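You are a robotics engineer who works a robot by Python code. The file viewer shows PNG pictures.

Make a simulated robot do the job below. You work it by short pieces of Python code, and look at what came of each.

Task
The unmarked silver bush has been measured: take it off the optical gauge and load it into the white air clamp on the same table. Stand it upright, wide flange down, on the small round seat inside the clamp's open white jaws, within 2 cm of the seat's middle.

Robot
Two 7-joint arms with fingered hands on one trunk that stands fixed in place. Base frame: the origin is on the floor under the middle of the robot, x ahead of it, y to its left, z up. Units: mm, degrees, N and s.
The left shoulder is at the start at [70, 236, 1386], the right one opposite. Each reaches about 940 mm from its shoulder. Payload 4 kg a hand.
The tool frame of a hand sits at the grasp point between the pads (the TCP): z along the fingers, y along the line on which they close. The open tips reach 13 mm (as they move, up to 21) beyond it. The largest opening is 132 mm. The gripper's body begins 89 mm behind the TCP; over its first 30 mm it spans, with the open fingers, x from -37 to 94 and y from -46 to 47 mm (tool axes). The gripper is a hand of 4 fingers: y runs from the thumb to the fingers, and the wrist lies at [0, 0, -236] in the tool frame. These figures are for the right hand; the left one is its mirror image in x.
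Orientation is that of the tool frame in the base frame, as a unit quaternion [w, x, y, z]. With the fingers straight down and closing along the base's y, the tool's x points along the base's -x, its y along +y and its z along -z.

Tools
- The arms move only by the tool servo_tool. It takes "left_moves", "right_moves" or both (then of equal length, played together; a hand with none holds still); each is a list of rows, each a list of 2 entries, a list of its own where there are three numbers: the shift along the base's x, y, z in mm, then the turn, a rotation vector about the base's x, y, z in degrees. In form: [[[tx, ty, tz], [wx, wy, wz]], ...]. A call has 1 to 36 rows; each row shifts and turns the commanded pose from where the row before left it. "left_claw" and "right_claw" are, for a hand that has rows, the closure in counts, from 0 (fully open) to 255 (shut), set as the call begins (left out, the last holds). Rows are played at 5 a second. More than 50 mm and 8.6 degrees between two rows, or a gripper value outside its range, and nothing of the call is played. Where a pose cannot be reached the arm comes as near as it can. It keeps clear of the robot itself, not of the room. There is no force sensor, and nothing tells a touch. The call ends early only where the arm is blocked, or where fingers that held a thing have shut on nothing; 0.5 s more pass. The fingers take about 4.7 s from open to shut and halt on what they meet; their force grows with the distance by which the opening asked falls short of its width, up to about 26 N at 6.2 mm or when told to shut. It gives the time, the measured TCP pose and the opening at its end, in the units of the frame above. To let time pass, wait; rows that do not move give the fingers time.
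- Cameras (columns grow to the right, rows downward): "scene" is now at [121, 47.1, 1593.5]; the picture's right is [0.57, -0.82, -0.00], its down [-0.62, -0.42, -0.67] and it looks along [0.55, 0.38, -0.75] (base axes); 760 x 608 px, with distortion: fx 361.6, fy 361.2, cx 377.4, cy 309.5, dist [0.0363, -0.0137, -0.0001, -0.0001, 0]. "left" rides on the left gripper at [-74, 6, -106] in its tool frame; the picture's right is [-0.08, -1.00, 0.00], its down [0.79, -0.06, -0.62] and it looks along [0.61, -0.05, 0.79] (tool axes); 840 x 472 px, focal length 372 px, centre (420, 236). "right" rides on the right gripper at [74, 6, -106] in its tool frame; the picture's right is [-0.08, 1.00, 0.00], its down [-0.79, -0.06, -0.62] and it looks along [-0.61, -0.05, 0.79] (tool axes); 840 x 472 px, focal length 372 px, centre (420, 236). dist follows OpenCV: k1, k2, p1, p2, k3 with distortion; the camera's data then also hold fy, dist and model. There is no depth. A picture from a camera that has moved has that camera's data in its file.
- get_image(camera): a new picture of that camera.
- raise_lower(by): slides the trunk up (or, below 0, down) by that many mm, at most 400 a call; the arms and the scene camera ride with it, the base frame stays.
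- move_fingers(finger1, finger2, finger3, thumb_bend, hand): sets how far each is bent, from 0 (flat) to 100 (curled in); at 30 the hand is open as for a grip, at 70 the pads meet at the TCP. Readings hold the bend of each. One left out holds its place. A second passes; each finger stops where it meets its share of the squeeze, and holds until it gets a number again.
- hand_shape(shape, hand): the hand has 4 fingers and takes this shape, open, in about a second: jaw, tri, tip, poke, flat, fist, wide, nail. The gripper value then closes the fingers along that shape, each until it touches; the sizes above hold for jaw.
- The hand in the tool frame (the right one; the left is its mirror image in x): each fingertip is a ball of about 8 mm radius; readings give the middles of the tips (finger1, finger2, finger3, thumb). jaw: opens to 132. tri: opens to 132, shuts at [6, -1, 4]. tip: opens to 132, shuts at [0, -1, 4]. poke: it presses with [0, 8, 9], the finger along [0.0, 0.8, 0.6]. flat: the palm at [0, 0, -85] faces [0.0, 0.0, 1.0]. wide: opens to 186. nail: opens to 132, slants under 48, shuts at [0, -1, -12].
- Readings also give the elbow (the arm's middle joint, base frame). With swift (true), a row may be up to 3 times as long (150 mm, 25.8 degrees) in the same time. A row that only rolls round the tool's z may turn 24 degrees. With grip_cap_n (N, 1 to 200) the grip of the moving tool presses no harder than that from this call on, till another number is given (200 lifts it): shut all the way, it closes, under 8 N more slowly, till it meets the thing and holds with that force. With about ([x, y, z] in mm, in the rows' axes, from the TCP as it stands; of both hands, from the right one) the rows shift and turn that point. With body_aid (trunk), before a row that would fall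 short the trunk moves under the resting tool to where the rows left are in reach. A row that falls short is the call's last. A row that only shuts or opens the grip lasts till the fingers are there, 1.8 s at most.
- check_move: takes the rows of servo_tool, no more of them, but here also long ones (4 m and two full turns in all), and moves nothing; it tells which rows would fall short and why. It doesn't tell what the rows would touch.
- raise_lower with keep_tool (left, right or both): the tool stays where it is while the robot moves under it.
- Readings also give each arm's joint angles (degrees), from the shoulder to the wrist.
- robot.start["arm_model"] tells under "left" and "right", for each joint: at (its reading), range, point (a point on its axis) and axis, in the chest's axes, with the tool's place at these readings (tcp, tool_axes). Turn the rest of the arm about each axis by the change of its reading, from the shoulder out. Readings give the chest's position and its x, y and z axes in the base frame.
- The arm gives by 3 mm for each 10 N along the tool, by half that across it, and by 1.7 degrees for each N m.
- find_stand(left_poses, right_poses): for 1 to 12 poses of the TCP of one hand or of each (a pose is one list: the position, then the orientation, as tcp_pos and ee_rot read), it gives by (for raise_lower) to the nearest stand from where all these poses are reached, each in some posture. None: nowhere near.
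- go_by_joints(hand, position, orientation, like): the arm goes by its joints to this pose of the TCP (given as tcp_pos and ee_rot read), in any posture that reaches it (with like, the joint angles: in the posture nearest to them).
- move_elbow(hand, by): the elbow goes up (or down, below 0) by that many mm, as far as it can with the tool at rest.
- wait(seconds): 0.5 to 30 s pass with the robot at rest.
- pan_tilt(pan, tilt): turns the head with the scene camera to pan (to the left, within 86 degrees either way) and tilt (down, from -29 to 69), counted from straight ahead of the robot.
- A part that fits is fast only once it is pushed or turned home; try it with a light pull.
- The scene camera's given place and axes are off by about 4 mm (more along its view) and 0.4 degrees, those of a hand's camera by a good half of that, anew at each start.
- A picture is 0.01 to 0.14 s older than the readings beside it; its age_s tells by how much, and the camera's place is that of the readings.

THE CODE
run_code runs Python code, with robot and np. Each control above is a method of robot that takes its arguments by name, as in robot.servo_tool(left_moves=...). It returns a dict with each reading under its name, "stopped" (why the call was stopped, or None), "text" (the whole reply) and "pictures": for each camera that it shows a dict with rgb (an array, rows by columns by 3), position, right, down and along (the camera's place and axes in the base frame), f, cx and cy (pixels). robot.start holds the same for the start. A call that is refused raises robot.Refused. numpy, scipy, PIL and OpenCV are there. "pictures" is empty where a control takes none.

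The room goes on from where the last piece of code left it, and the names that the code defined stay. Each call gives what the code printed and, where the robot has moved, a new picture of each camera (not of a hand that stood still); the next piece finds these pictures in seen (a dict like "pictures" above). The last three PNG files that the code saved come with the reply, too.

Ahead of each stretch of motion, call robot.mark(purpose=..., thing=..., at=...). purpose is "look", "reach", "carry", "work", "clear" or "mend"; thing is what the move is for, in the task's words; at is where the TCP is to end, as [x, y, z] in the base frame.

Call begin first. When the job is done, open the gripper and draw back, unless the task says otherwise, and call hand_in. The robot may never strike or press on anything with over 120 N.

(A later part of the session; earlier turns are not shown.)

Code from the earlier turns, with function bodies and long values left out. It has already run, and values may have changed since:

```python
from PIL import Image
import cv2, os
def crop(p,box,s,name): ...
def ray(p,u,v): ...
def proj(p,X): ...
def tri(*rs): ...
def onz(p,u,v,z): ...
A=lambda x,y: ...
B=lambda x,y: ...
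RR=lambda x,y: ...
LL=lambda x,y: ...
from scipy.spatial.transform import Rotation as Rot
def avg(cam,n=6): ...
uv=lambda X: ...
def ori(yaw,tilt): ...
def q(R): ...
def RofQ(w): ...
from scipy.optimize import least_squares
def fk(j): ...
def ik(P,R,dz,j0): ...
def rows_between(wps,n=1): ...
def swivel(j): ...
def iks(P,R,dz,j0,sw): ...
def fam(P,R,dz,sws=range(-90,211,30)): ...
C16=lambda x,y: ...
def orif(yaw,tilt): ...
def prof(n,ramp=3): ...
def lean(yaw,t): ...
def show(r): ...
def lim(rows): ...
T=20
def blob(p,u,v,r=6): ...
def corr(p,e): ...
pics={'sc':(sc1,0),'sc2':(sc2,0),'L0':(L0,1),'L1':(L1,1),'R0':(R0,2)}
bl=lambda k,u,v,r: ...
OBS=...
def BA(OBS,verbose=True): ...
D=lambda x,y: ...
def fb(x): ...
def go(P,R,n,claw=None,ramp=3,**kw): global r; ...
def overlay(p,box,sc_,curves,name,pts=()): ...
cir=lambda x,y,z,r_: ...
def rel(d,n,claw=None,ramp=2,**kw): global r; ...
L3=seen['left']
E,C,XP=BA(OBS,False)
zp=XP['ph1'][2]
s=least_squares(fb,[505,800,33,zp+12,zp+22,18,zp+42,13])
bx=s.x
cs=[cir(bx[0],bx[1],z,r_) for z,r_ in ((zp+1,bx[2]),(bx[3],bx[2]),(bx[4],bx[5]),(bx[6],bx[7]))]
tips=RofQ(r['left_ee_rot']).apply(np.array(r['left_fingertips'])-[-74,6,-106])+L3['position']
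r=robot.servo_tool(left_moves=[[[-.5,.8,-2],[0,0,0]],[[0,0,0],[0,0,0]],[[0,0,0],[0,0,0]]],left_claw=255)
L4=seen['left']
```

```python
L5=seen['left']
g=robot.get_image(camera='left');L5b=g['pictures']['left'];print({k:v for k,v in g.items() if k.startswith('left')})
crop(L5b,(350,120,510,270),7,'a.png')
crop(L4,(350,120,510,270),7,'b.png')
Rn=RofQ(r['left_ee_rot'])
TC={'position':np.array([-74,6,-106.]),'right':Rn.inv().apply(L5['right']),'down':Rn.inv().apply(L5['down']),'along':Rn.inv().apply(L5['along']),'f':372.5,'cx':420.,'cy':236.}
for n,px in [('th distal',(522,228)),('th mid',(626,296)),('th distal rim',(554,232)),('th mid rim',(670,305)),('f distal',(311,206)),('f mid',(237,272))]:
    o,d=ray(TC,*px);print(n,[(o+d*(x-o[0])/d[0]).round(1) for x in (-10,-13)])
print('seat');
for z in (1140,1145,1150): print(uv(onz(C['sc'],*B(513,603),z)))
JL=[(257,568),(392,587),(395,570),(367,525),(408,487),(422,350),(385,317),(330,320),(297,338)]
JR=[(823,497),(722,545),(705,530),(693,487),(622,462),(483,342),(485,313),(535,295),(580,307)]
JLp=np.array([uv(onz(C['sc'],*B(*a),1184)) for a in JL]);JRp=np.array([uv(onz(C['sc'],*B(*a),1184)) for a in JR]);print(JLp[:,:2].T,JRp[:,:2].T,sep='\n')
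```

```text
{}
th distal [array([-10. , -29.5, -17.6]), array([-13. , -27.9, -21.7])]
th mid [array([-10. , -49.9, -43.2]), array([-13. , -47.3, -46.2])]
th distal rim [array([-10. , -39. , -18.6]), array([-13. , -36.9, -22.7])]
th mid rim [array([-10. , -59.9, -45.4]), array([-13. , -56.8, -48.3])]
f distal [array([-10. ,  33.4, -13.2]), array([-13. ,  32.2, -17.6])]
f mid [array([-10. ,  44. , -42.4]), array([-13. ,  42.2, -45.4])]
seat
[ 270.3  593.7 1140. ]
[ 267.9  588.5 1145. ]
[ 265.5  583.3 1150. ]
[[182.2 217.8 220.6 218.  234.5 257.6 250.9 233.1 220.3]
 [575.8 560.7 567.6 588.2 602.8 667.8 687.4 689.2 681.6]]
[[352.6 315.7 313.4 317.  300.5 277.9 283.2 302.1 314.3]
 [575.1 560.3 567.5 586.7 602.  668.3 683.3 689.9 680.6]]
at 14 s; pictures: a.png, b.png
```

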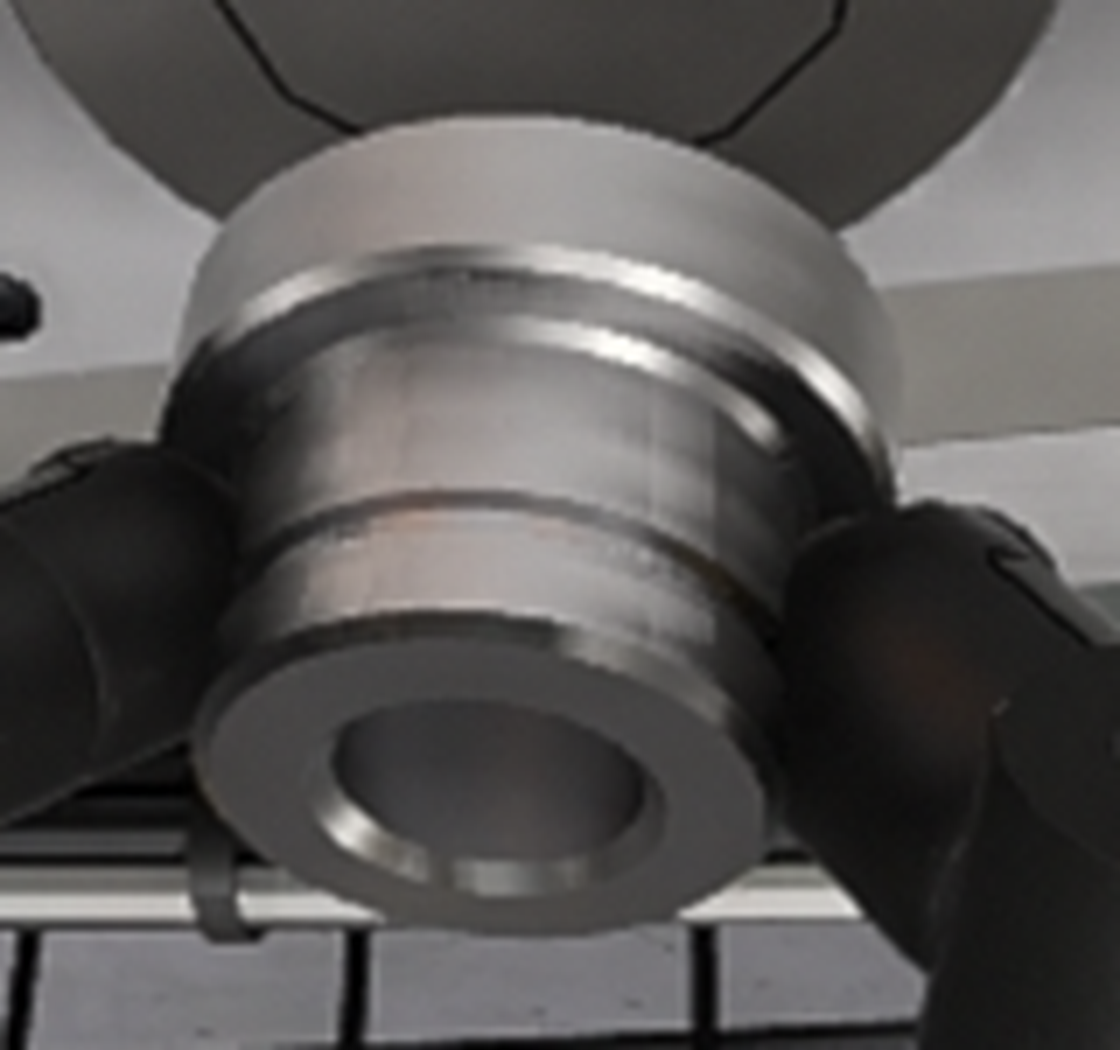

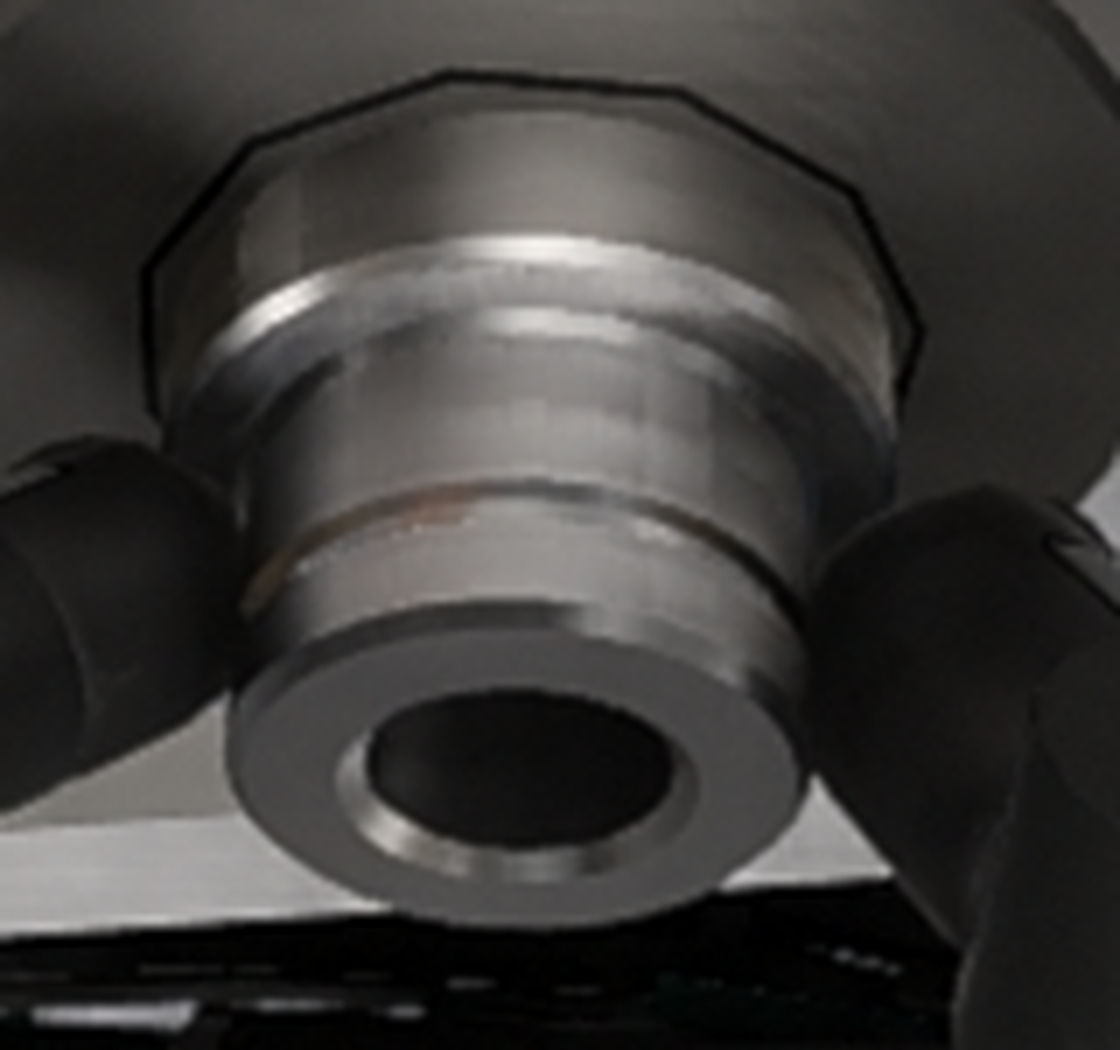

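```python
pa=np.array([501.8,793.3,1062.3]);pb=np.array([594,243,1240.])
c1=np.array([490,790,1235.]);c2=np.array([520,470,1262.])
ss=np.linspace(0,1,400)[:,None];cv_=(1-ss)**3*pa+3*ss*(1-ss)**2*c1+3*ss**2*(1-ss)*c2+ss**3*pb
al=np.r_[0,np.cumsum(np.linalg.norm(np.diff(cv_,axis=0),axis=1))];print(al[-1]);al/=al[-1]
YP=-60
w=[]
for s_ in prof(26,5):
    p=np.array([np.interp(s_,al,cv_[:,i]) for i in range(3)]);k=np.clip((s_-.08)/.92,0,1)
    w.append((p,orif(30+(YP-30)*k,T)))
print(np.array([uv(p) for p,_ in w[::2]]).T)
rows=rows_between(w);print(lim(rows))
rest=rows_between([w[-1],([603,225,1220],orif(YP,T)),([603,225,1166],orif(YP,T)),([595,240,1260],orif(YP,T))])
c=robot.check_move(left_moves=rows+rest);print(c['text'])
if 'every row' in c['text']:
    robot.mark(purpose='carry',thing='unmarked silver bush',at=[603,226,1170])
    r=robot.servo_tool(left_moves=rows);show(r)
```

```text
641.2850460625625
[[-206.1 -206.  -199.6 -174.  -135.9  -92.3  -46.1    1.7   50.7  100.7
   151.6  201.8  235.5  248.2]
 [ 915.8  914.4  905.9  881.5  849.1  814.3  779.2  744.4  710.4  677.5
   645.8  616.6  598.4  591.8]
 [1062.3 1076.6 1113.3 1159.  1191.6 1213.5 1228.2 1237.8 1243.6 1246.3
  1246.3 1244.  1241.3 1240. ]]
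(np.float64(29.965793099299304), np.float64(4.571312474603835))
every row is in reach
left fingertips at the last pose, as now bent (base frame): [[511.0, 216.0, 1251.0], [578.0, 229.0, 1255.0], [532.0, 179.0, 1267.0], [613.0, 250.0, 1259.0]]
stopped None
clock 19.5
left_tcp_pos [593.0, 244.1, 1241.6]
left_ee_rot [0.091, 0.853, -0.491, 0.151]
left_grip_width 24.8
left_shape tip
left_bend [18.0, 63.0, 18.0, 61.0]
left_fingertips [[-23.0, 85.0, 2.7], [0.1, 19.6, 6.3], [23.0, 84.2, 1.8], [-0.3, -22.5, 2.4]]
left_joint angles [136.5, -16.4, 135.1, 95.7, 72.5, 25.3, 55.3]
left_elbow [321.1, 155.0, 1616.1]
chest position [5.0, 2.2, 1385.4]
at 20 s; pictures: scene, left
```

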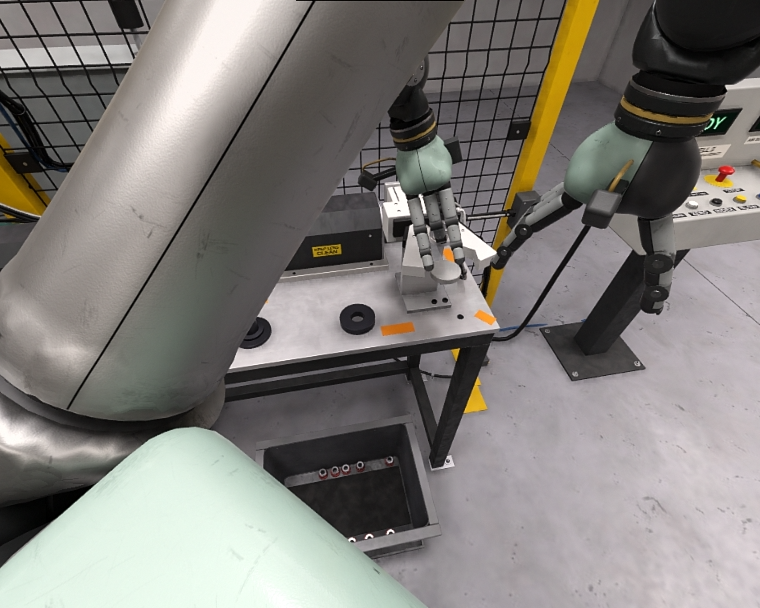

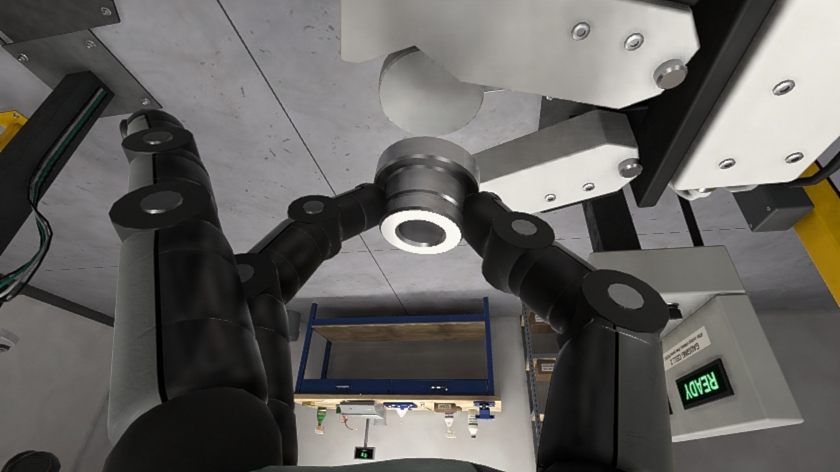

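```python
L6=seen['left'];pics['L6']=(L6,1);sc3=seen['scene']
im=L6['rgb'][0:160,330:530].astype(float);im=np.clip((im-70)*2,0,255).astype(np.uint8)
Image.fromarray(im).resize((1200,960),Image.LANCZOS).save('a.png')
crop(L6,(520,0,840,220),4,'b.png')
B10=lambda x,y:(395+(x+.5)/10-.5,210+(y+.5)/10-.5)
for n,a,b in [('jL s1',B10(203,200),(634,41)),('jL s2',B10(194,264),(581,31)),('jR s1',B10(612,153),(588.5,187)),('jR s2',B10(682,207),(550,198)),('notch',B10(259,472),(414,45)),('tip',B10(308,581),(342,57)),('s3',B(352,235),(783,87))]:
    X,e=tri(ray(C['sc'],*a),ray(corr(L6,E[1]),*b));print(n,X,uv(X),e)
```

```text
jL s1 [ 635.6  311.6 1183.4] [ 229.1  669.8 1183.4] [0.6, 0.6]
jL s2 [ 617.6  302.9 1183.2] [ 222.5  650.9 1183.2] [0.6, 0.6]
jR s1 [ 691.8  253.9 1184.4] [ 309.6  668.7 1184.4] [1.0, 1.0]
jR s2 [ 683.7  235.3 1184.2] [ 317.1  649.8 1184.2] [1.0, 1.0]
notch [ 573.4  263.7 1181.9] [ 219.   591.9 1181.9] [0.4, 0.4]
tip [ 553.8  242.9 1181.1] [ 219.8  563.4 1181.1] [0.3, 0.3]
s3 [ 686.5  334.6 1193.6] [ 248.8  722.  1193.6] [0.9, 0.9]
at 20 s; pictures: a.png, b.png
```

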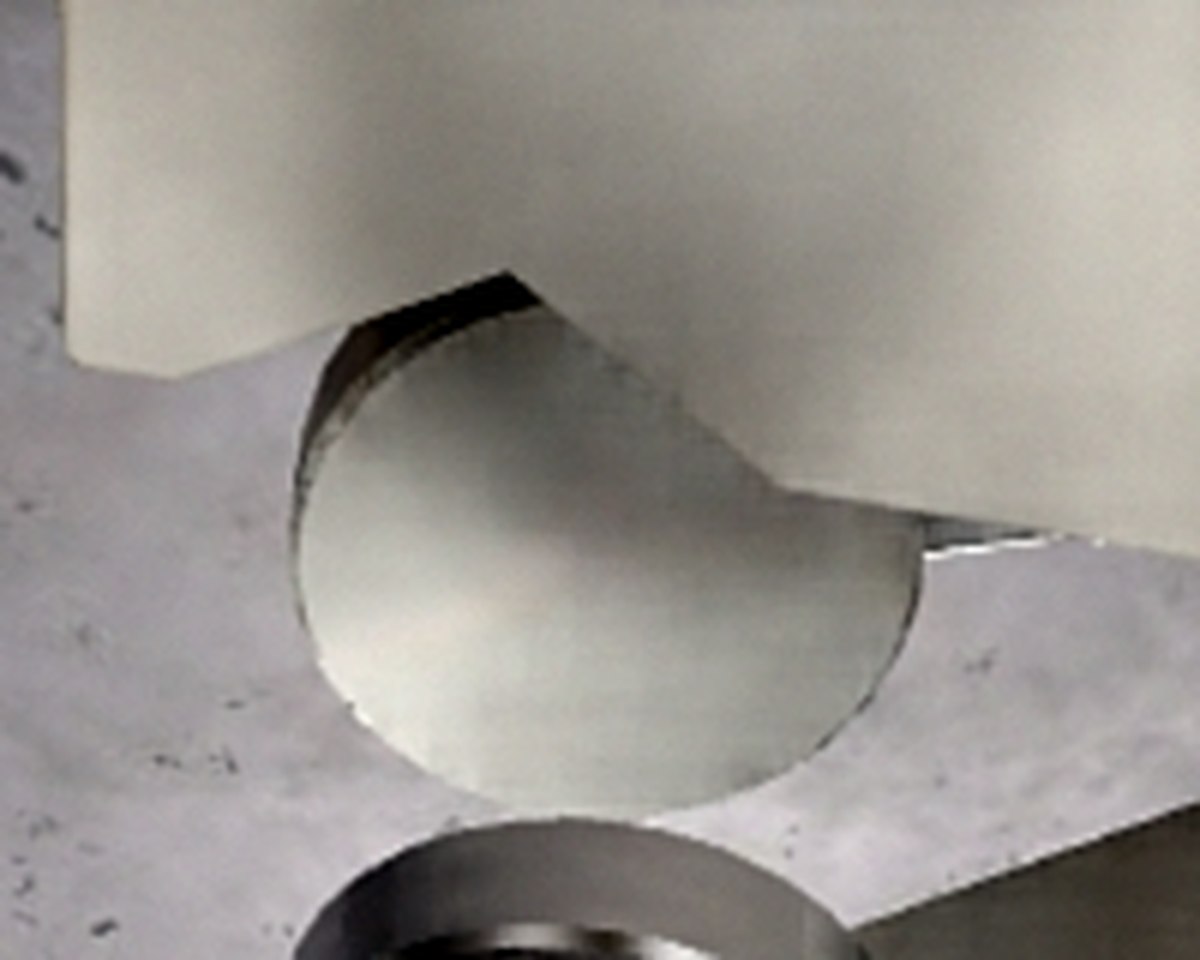

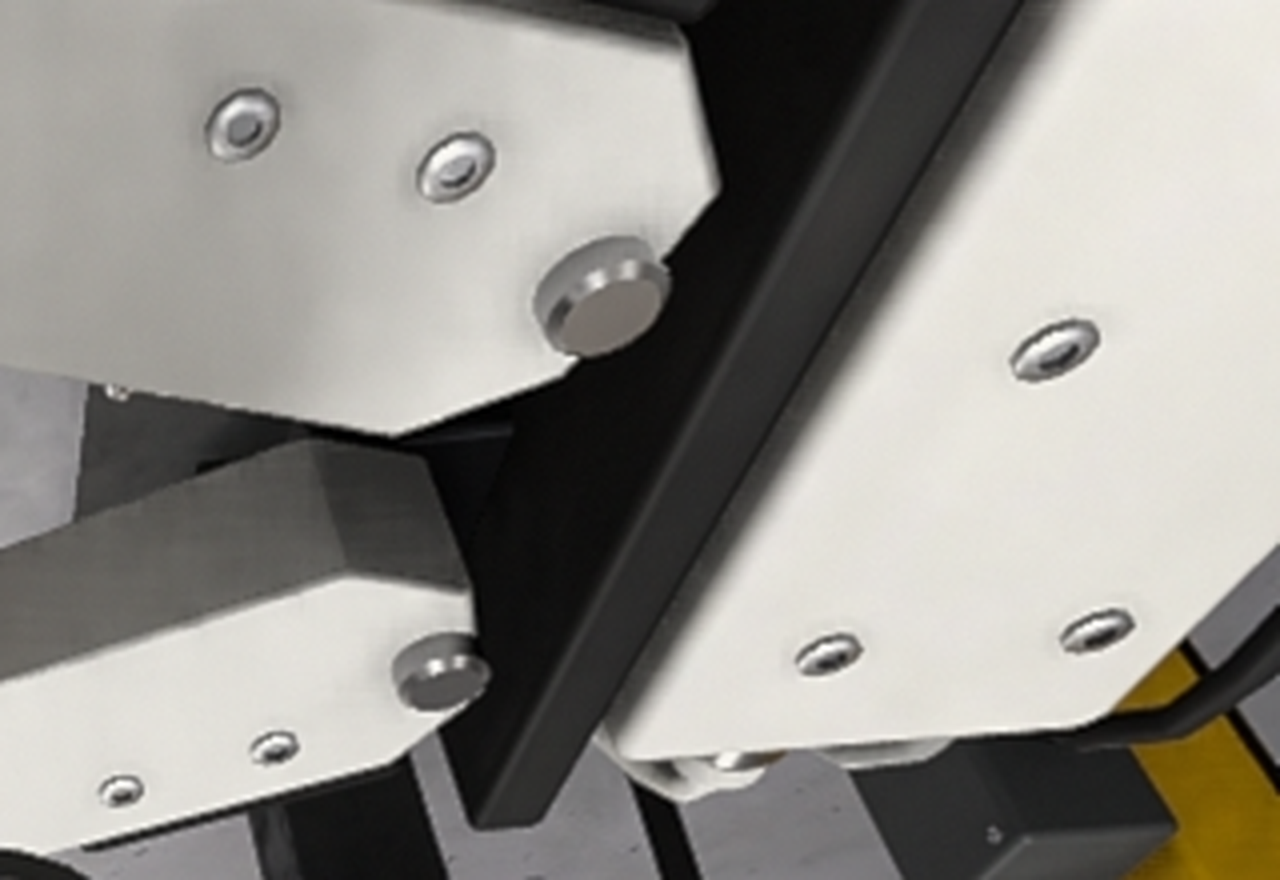

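```python
F4=lambda x,y:(520+(x+.5)/4-.5,(y+.5)/4-.5)
F6=lambda x,y:(330+(x+.5)/6-.5,(y+.5)/6-.5)
OBS+=[('jLs1','js',[('sc',B10(203,200)),('L6',F4(457,168))]),('jLs2','js',[('sc',B10(194,264)),('L6',F4(243,126))]),
('jRs1','js',[('sc',B10(612,153)),('L6',F4(275,748))]),('jRs2','js',[('sc',B10(682,207)),('L6',F4(121,792))]),
('notch','jaw',[('sc',B10(259,472)),('L6',F6(508,268))]),('tip','jaw',[('sc',B10(308,581)),('L6',F6(66,362))]),('nb','jaw',[('sc',B10(332,408)),('L6',F6(778,487))])]
for o in OBS:
    if o[0]=='s3': o[2].append(('L6',F4(1055,351)))
E,C,XP=BA(OBS,False);print(E.round(2),XP['ph1'][2],XP['notch'])
sp=[('L6',F6(*a)) for a in [(540,306),(430,345),(340,435),(302,550),(320,660),(400,757),(480,797),(700,805),(820,750),(890,670),(922,570)]]+[('sc',B10(*a)) for a in [(355,595),(385,660),(450,698),(530,709),(600,692),(660,615),(390,535),(480,500)]]
s=least_squares(lambda x:[np.linalg.norm(onz(C[k],*px,x[2])[:2]-x[:2])-x[3] for k,px in sp],[604,226,1145,28]);seat=s.x;print('seat',seat.round(1),uv(seat[:3]),np.round(s.fun,1))
G7=lambda x,y:(350+(x+.5)/7-.5,120+(y+.5)/7-.5)
crop(L6,(350,120,510,270),7,'b.png')
# bush as gripped, in the camera frame; overlay for the present
c4=corr(L4,E[1]);c6=C['L6']
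ax=lambda c:np.array([c['right'],c['down'],c['along']])
s=least_squares(fb,[505,800,33,zp+12,zp+22,18,zp+42,13]);bx=s.x
mv=lambda X:((np.array(X)-c4['position'])@ax(c4).T)@ax(c6)+c6['position']
base=mv([bx[0],bx[1],bx[3]]);print('bush base now',base.round(1),'shift',(seat[:3]-base).round(1))
overlay(c6,(330,20,530,270),4,[mv(cir(bx[0],bx[1],z,r_)) for z,r_ in ((bx[3],bx[5]),(bx[4],bx[5]),(bx[6],bx[7]))]+[cir(*seat)],'a.png')
```

```text
[[-0.05 -1.28  0.25  0.16  0.2   0.05]
 [-0.81 -1.99 -0.92  0.04  0.06 -0.06]
 [-0.2   0.58 -0.51 -0.01 -0.01 -0.09]] 982.4226293047227 [ 572.91581206  264.10072446 1182.17832794]
seat [ 607.2  226.  1145.7   27.9] [ 269.6  589.2 1145.7] [-1.5 -1.2 -1.2 -0.7  0.2  0.7  0.4 -0.2  0.  -0.2 -0.3  0.8  1.5  1.5
  0.7 -0.5 -0.9 -0.2  1. ]
bush base now [ 594.3  241.9 1215.2] shift [ 12.9 -15.9 -69.5]
at 20 s; pictures: b.png, a.png
```

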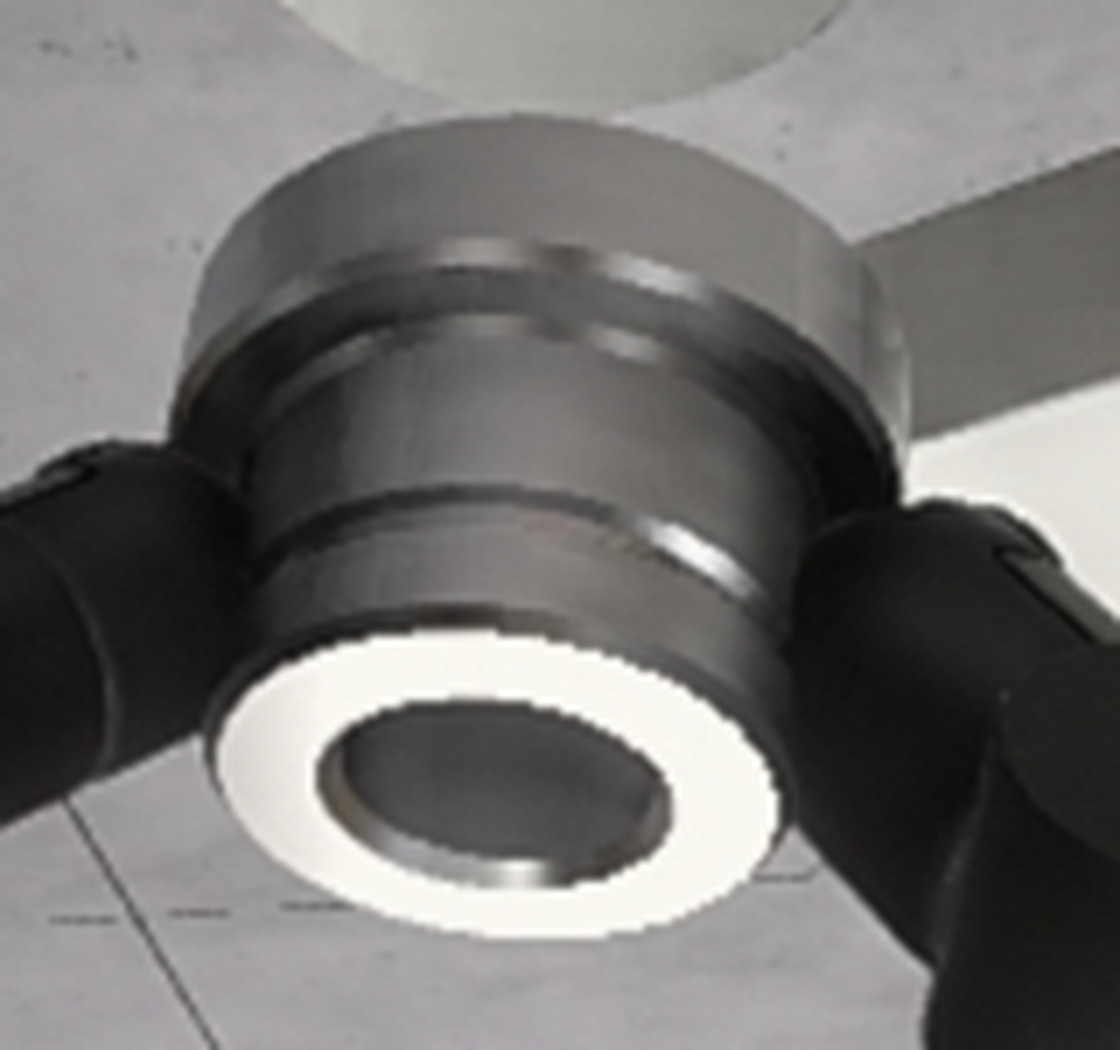

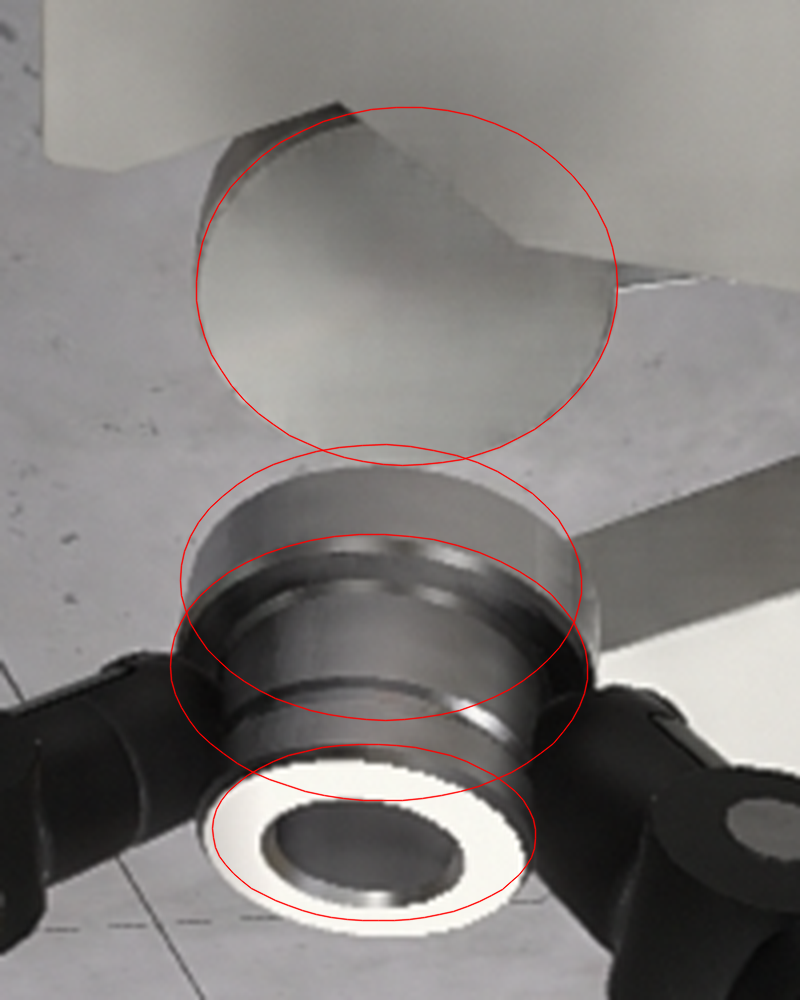

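```python
Rc=Rot.from_rotvec(np.array([-.5,.866,0])*4,degrees=True)
off=np.array([1.5,-1.5,-25.2])            # bush base from the TCP
d=np.array([606.5,225.3,1154])-np.array([595.2,241.8,1216])-(Rc.apply(off)-off)
print(d)
w=[]
for s_ in prof(10,3):
    k=min(1,s_/.6);k=k*(2-k)
    w.append((np.array([d[0]*k,d[1]*k,d[2]*s_]),Rot.from_rotvec(Rc.as_rotvec()*k)))
rows=rows_between(w)
c=robot.check_move(left_moves=rows+[[[0,0,-14],[0,0,0]]]);print(c['text'])
if 'every row' in c['text']:
    robot.mark(purpose='carry',thing='unmarked silver bush',at=[606,228,1170])
    r=robot.servo_tool(left_moves=rows);show(r)
```

```text
[ 12.82346767 -15.62039973 -62.02308693]
every row is in reach
left fingertips at the last pose, as now bent (base frame): [[522.0, 204.0, 1161.0], [590.0, 216.0, 1160.0], [545.0, 167.0, 1177.0], [625.0, 238.0, 1161.0]]
stopped None
clock 21.8
left_tcp_pos [606.2, 227.0, 1179.5]
left_ee_rot [0.117, 0.855, -0.488, 0.133]
left_grip_width 24.8
left_shape tip
left_bend [18.0, 63.0, 18.0, 61.0]
left_fingertips [[-23.0, 85.0, 2.7], [0.1, 19.6, 6.3], [23.0, 84.2, 1.8], [-0.3, -22.5, 2.4]]
left_joint angles [128.9, -14.9, 138.1, 91.2, 70.4, 22.8, 57.0]
left_elbow [350.9, 167.4, 1582.7]
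chest position [5.3, 2.0, 1385.4]
at 22 s; pictures: scene, left
```

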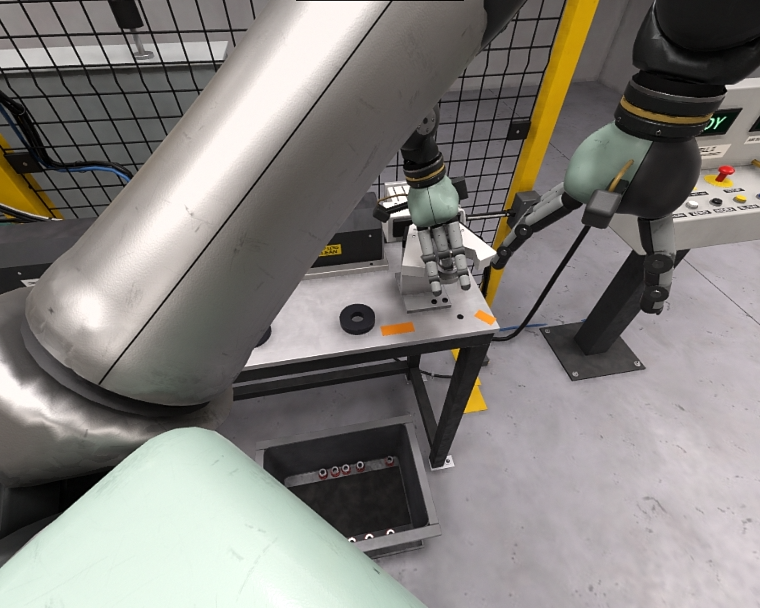

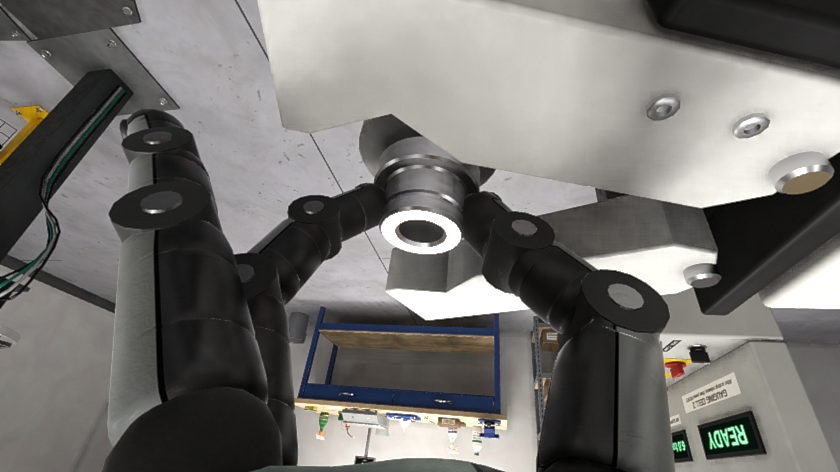

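```python
L7=seen['left'];pics['L7']=(L7,1);sc4=seen['scene']
for o in OBS:
    px={'jLs1':(751,125.5),'jLs2':(663,107.5),'notch':(391,113.5),'nb':(463,163)}.get(o[0])
    if px: o[2].append(('L7',px))
E,C,XP=BA(OBS,False);print(E.round(2),XP['ph1'][2],XP['notch'])
sp2=sp+[('L7',(359,142)),('L7',(364,164)),('L7',(374,178)),('L7',(494,170)),('L7',(484,182))]
for use in (('sc','L6','L7'),('L6','L7')):
    s=least_squares(lambda x:[np.linalg.norm(onz(C[k],*px,x[2])[:2]-x[:2])-x[3] for k,px in sp2 if k in use],[604,226,1145,28]);seat=s.x;print('seat',seat.round(1),uv(seat[:3]),np.round(s.fun,1))
print('tcp from camera',L7['position']-RofQ(r['left_ee_rot']).apply([-74,6,-106]))
overlay(C['L7'],(340,95,520,265),6,[cir(*seat)],'a.png')
crop(sc4,(405,225,495,305),10,'b.png')
```

```text
[[-0.09 -1.11  0.04  0.16  0.21  0.07]
 [-0.99 -1.98 -0.94  0.06  0.09 -0.06]
 [-0.4   0.58 -0.43  0.01 -0.03 -0.08]] 982.3129554321567 [ 572.91069946  264.01965531 1182.01153425]
seat [ 607.1  225.8 1145.6   27.9] [ 269.6  588.9 1145.6] [-1.4 -1.2 -1.4 -1.  -0.1  0.4  0.2 -0.1  0.3  0.2  0.1  0.8  1.5  1.5
  0.7 -0.4 -0.7 -0.2  1.1  0.2  0.2  0.6 -0.5 -0.7]
seat [ 606.8  226.2 1147.3   27.1] [ 269.1  589.  1147.3] [-0.2 -0.1 -0.4 -0.4  0.1  0.3 -0.1 -0.4  0.2  0.4  0.7  0.7  0.1  0.1
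 -0.2 -0.8]
tcp from camera [ 606.54485436  227.9157132  1178.49336513]
at 22 s; pictures: a.png, b.png
```

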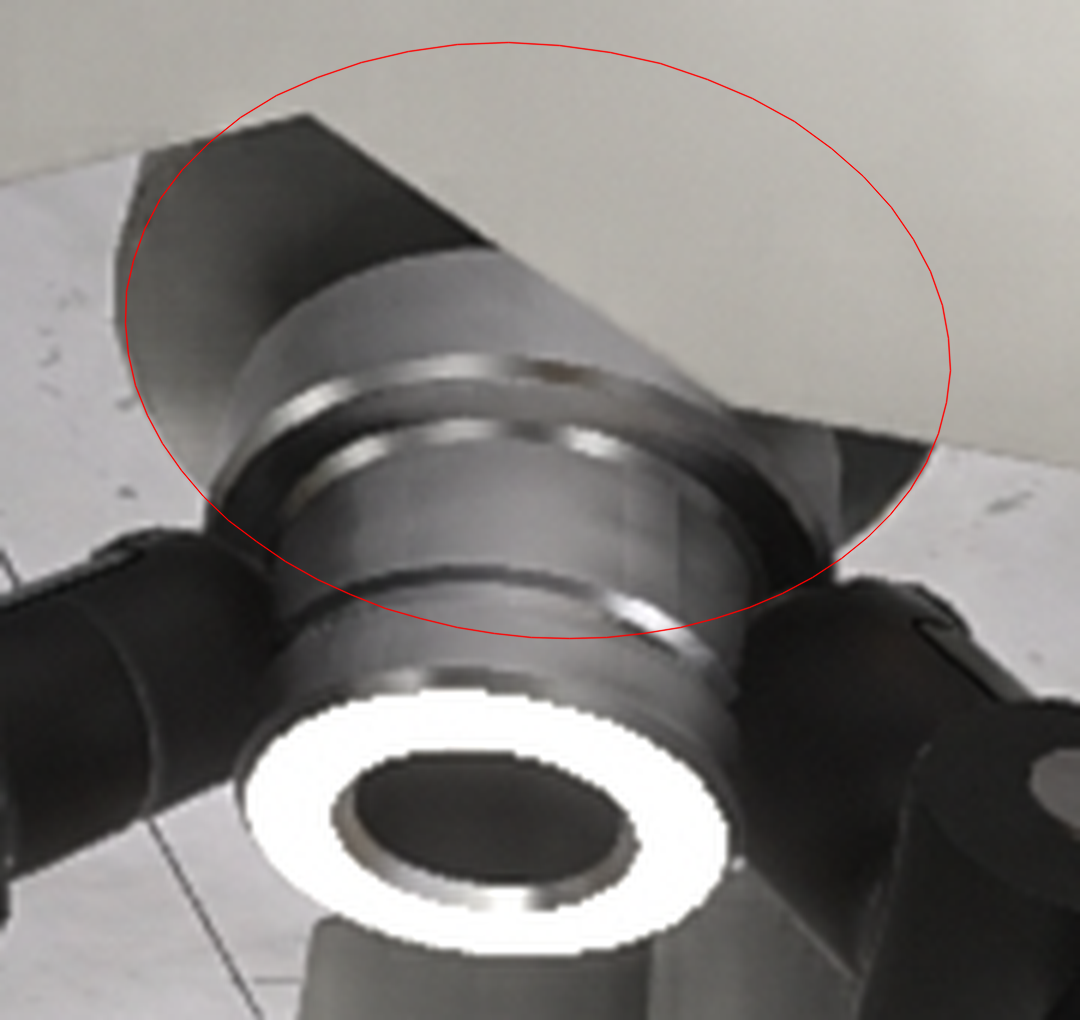

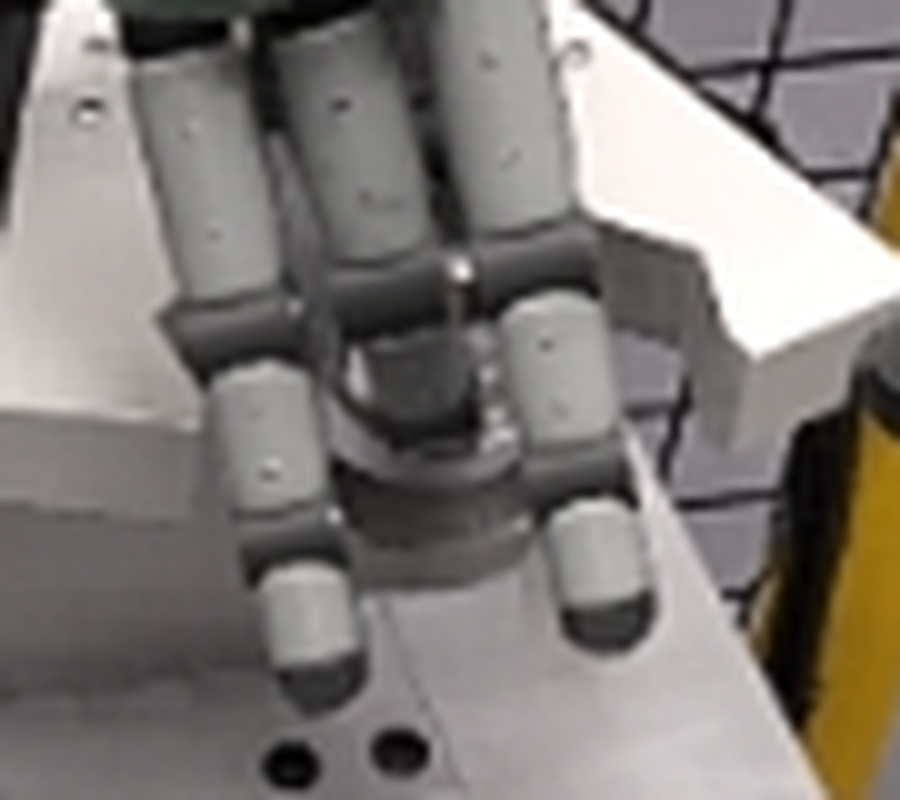

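```python
robot.mark(purpose='carry',thing='unmarked silver bush',at=[606.5,227.5,1170.5])
rel([0.3,0,-8.5],4)
L8=robot.get_image(camera='left')['pictures']['left']
print('tcp from camera',L8['position']-RofQ(r['left_ee_rot']).apply([-74,6,-106]))
crop(L8,(340,95,520,265),6,'a.png')
```

```text
stopped None
clock 23.1
left_tcp_pos [607.2, 228.2, 1172.5]
left_ee_rot [0.118, 0.854, -0.488, 0.135]
left_grip_width 25.0
left_shape tip
left_bend [18.0, 63.0, 18.0, 61.0]
left_fingertips [[-23.0, 85.0, 2.7], [0.1, 19.6, 6.3], [23.0, 84.2, 1.8], [-0.3, -22.5, 2.4]]
left_joint angles [127.9, -14.5, 138.2, 90.8, 70.1, 22.3, 56.7]
left_elbow [354.6, 168.1, 1579.2]
chest position [4.4, -0.0, 1384.5]
tcp from camera [ 607.07521881  228.48509747 1172.29474595]
at 23 s; pictures: scene, left, a.png
```

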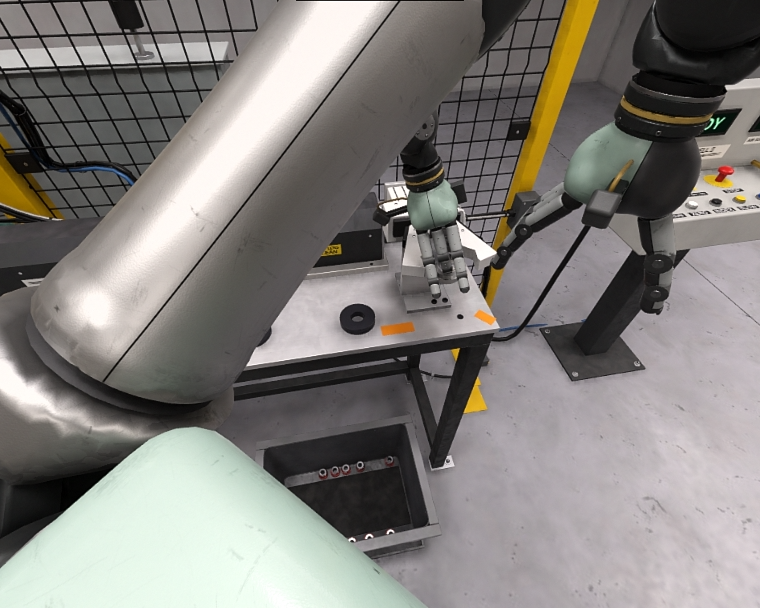

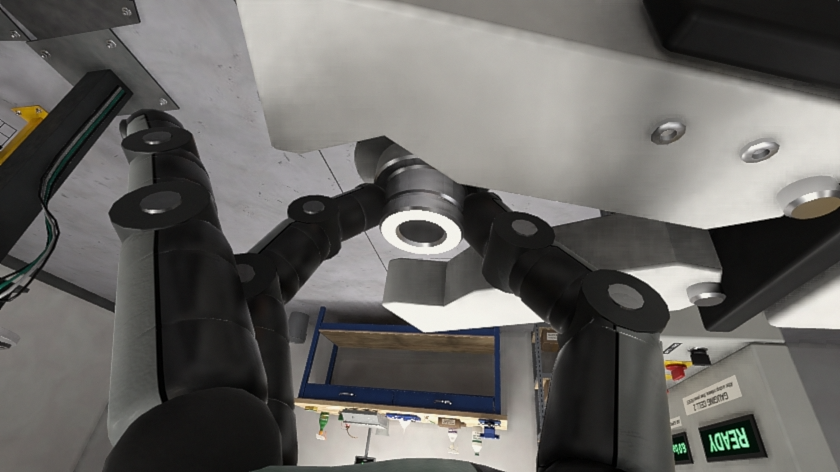

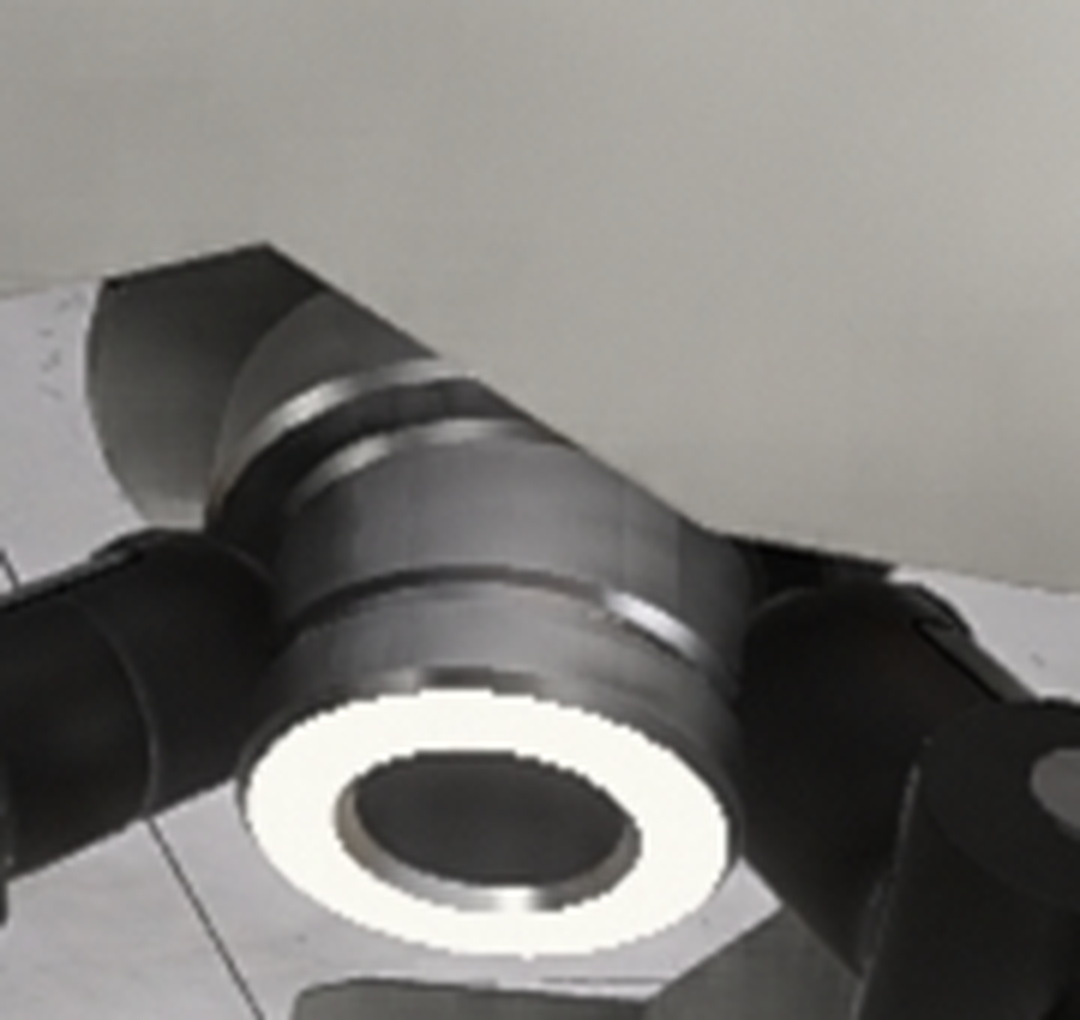

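```python
def pnp(p,pts):
    def f(e):
        c=corr(p,E[1]+e);return np.r_[np.concatenate([proj(c,XP[n])[0]-px for n,px in pts.items()])/.5,e[:3]/2,e[3:]/.1]
    s=least_squares(f,np.zeros(6));return corr(p,E[1]+s.x)
c7=pnp(L7,{'jLs1':(751,125.5),'jLs2':(663,107.5),'notch':(391,113.5),'nb':(463,163)})
c8=pnp(L8,{'jLs1':(759.5,151),'jLs2':(668,132),'notch':(384,135),'nb':(458,183.5)})
print(c7['position'],c8['position'],c8['position']-c7['position'])
# bush top face pose from its bright ring
for c in (c7,c8):
    g_=c['rgb'].min(2)[205:260,378:466]>225
    n_,lab,st,_=cv2.connectedComponentsWithStats(g_.astype(np.uint8));m=(lab==1+np.argmax(st[1:,4])).astype(np.uint8)
    ct=max(cv2.findContours(m,cv2.RETR_EXTERNAL,cv2.CHAIN_APPROX_NONE)[0],key=len)[:,0]+[378,205]
    print(cv2.fitEllipse(ct.astype(np.float32)))
sc5=seen['scene']
crop(sc5,(405,225,495,305),10,'b.png')
```

```text
[ 551.13104585  320.22156586 1252.04254932] [ 551.68364767  320.78175195 1244.92308309] [ 0.55260182  0.56018609 -7.11946623]
((420.6373596191406, 231.6687469482422), (42.0127067565918, 79.48428344726562), 97.09265899658203)
((420.8631591796875, 231.86334228515625), (42.272483825683594, 78.72904205322266), 97.03892517089844)
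at 23 s; pictures: b.png
```

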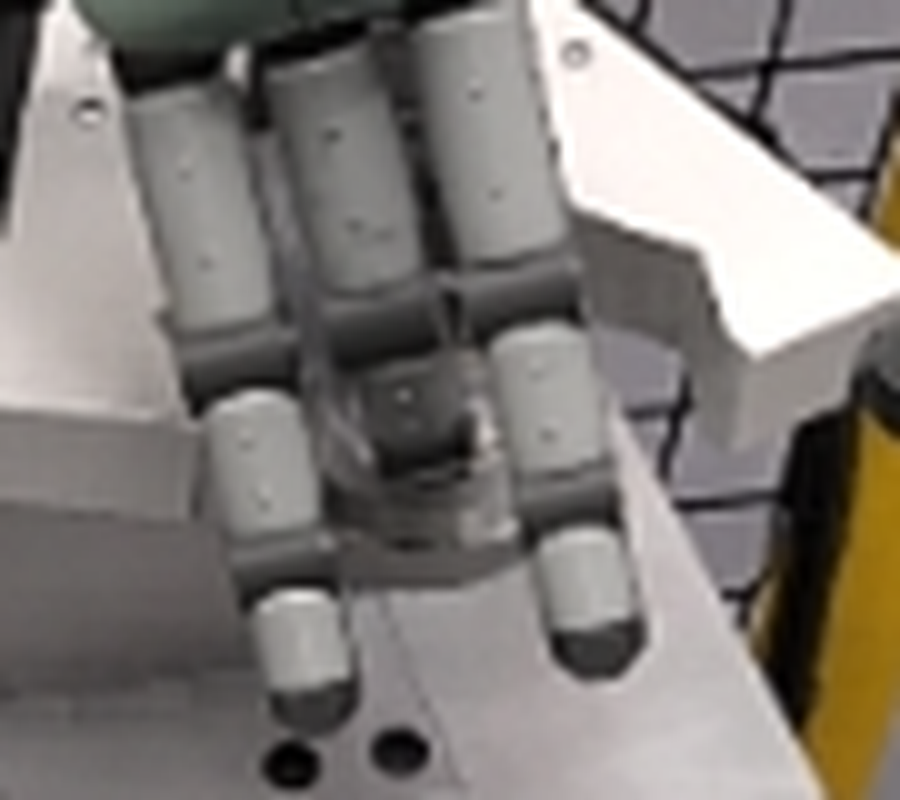

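```python
robot.mark(purpose='clear',thing='unmarked silver bush',at=[575,290,1300])
r=robot.servo_tool(left_moves=[[[0,0,0],[0,0,0]]],left_claw=170);show(r)
if r['left_grip_width']>38:
    w=[]
    for s_ in prof(11,3):
        k=max(0,(s_-.35)/.65)**1.6
        w.append((np.array([-32*k,62*k,129*s_]),Rot.identity()))
    rows=rows_between(w)
    c=robot.check_move(left_moves=rows);print(c['text'])
    if 'every row' in c['text']:
        r=robot.servo_tool(left_moves=rows);show(r)
```

```text
stopped None
clock 25.0
left_tcp_pos [605.2, 228.6, 1170.1]
left_ee_rot [0.118, 0.855, -0.487, 0.134]
left_grip_width 44.6
left_shape tip
left_bend [4.0, 57.0, 4.0, 56.0]
left_fingertips [[-22.9, 99.6, -10.3], [-0.5, 31.0, 5.7], [22.6, 99.0, -10.3], [-0.2, -32.4, 3.7]]
left_joint angles [127.8, -14.7, 138.2, 91.0, 70.0, 22.1, 56.5]
left_elbow [354.1, 166.5, 1575.2]
chest position [4.8, 2.3, 1385.4]
every row is in reach
left fingertips at the last pose, as now bent (base frame): [[475.0, 262.0, 1308.0], [549.0, 273.0, 1297.0], [498.0, 225.0, 1324.0], [602.0, 304.0, 1293.0]]
stopped None
clock 28.2
left_tcp_pos [574.1, 289.7, 1300.0]
left_ee_rot [0.118, 0.855, -0.487, 0.135]
left_grip_width 44.6
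left_shape tip
left_bend [1.0, 57.0, 1.0, 56.0]
left_fingertips [[-23.0, 103.0, -11.8], [-0.5, 31.0, 5.7], [22.8, 102.3, -11.7], [-0.2, -32.4, 3.7]]
left_joint angles [142.7, -6.7, 135.8, 90.1, 75.8, 39.1, 58.0]
left_elbow [300.3, 218.5, 1647.6]
chest position [4.5, 2.7, 1385.7]
at 28 s; pictures: scene, left
```

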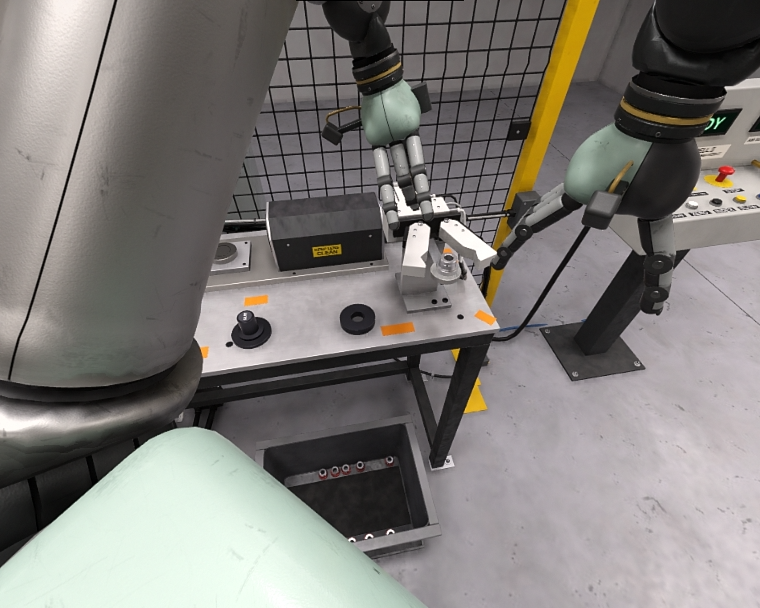

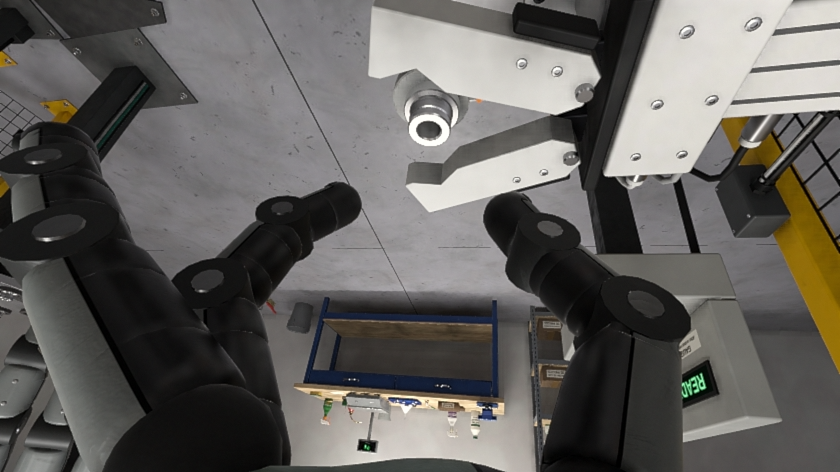

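```python
L9=corr(seen['left'],E[1]);s9=corr(seen['scene'],E[0])
X,e=tri(ray(L9,429.5,130),ray(s9,449,257.5));print('bush top',X,e,'offset',np.linalg.norm(X[:2]-seat[:2]).round(1),'height',(X[2]-1146.5).round(1))
cs=[cir(seat[0],seat[1],1146.5,27.5),cir(seat[0],seat[1],1146.5+28.3,14)]
overlay(L9,(380,55,480,160),9,cs,'a.png');overlay(s9,(415,240,480,295),14,cs,'b.png')
```

```text
bush top [ 609.4  225.1 1172.1] [0.9, 0.9] offset 2.8 height 25.6
at 28 s; pictures: a.png, b.png
```

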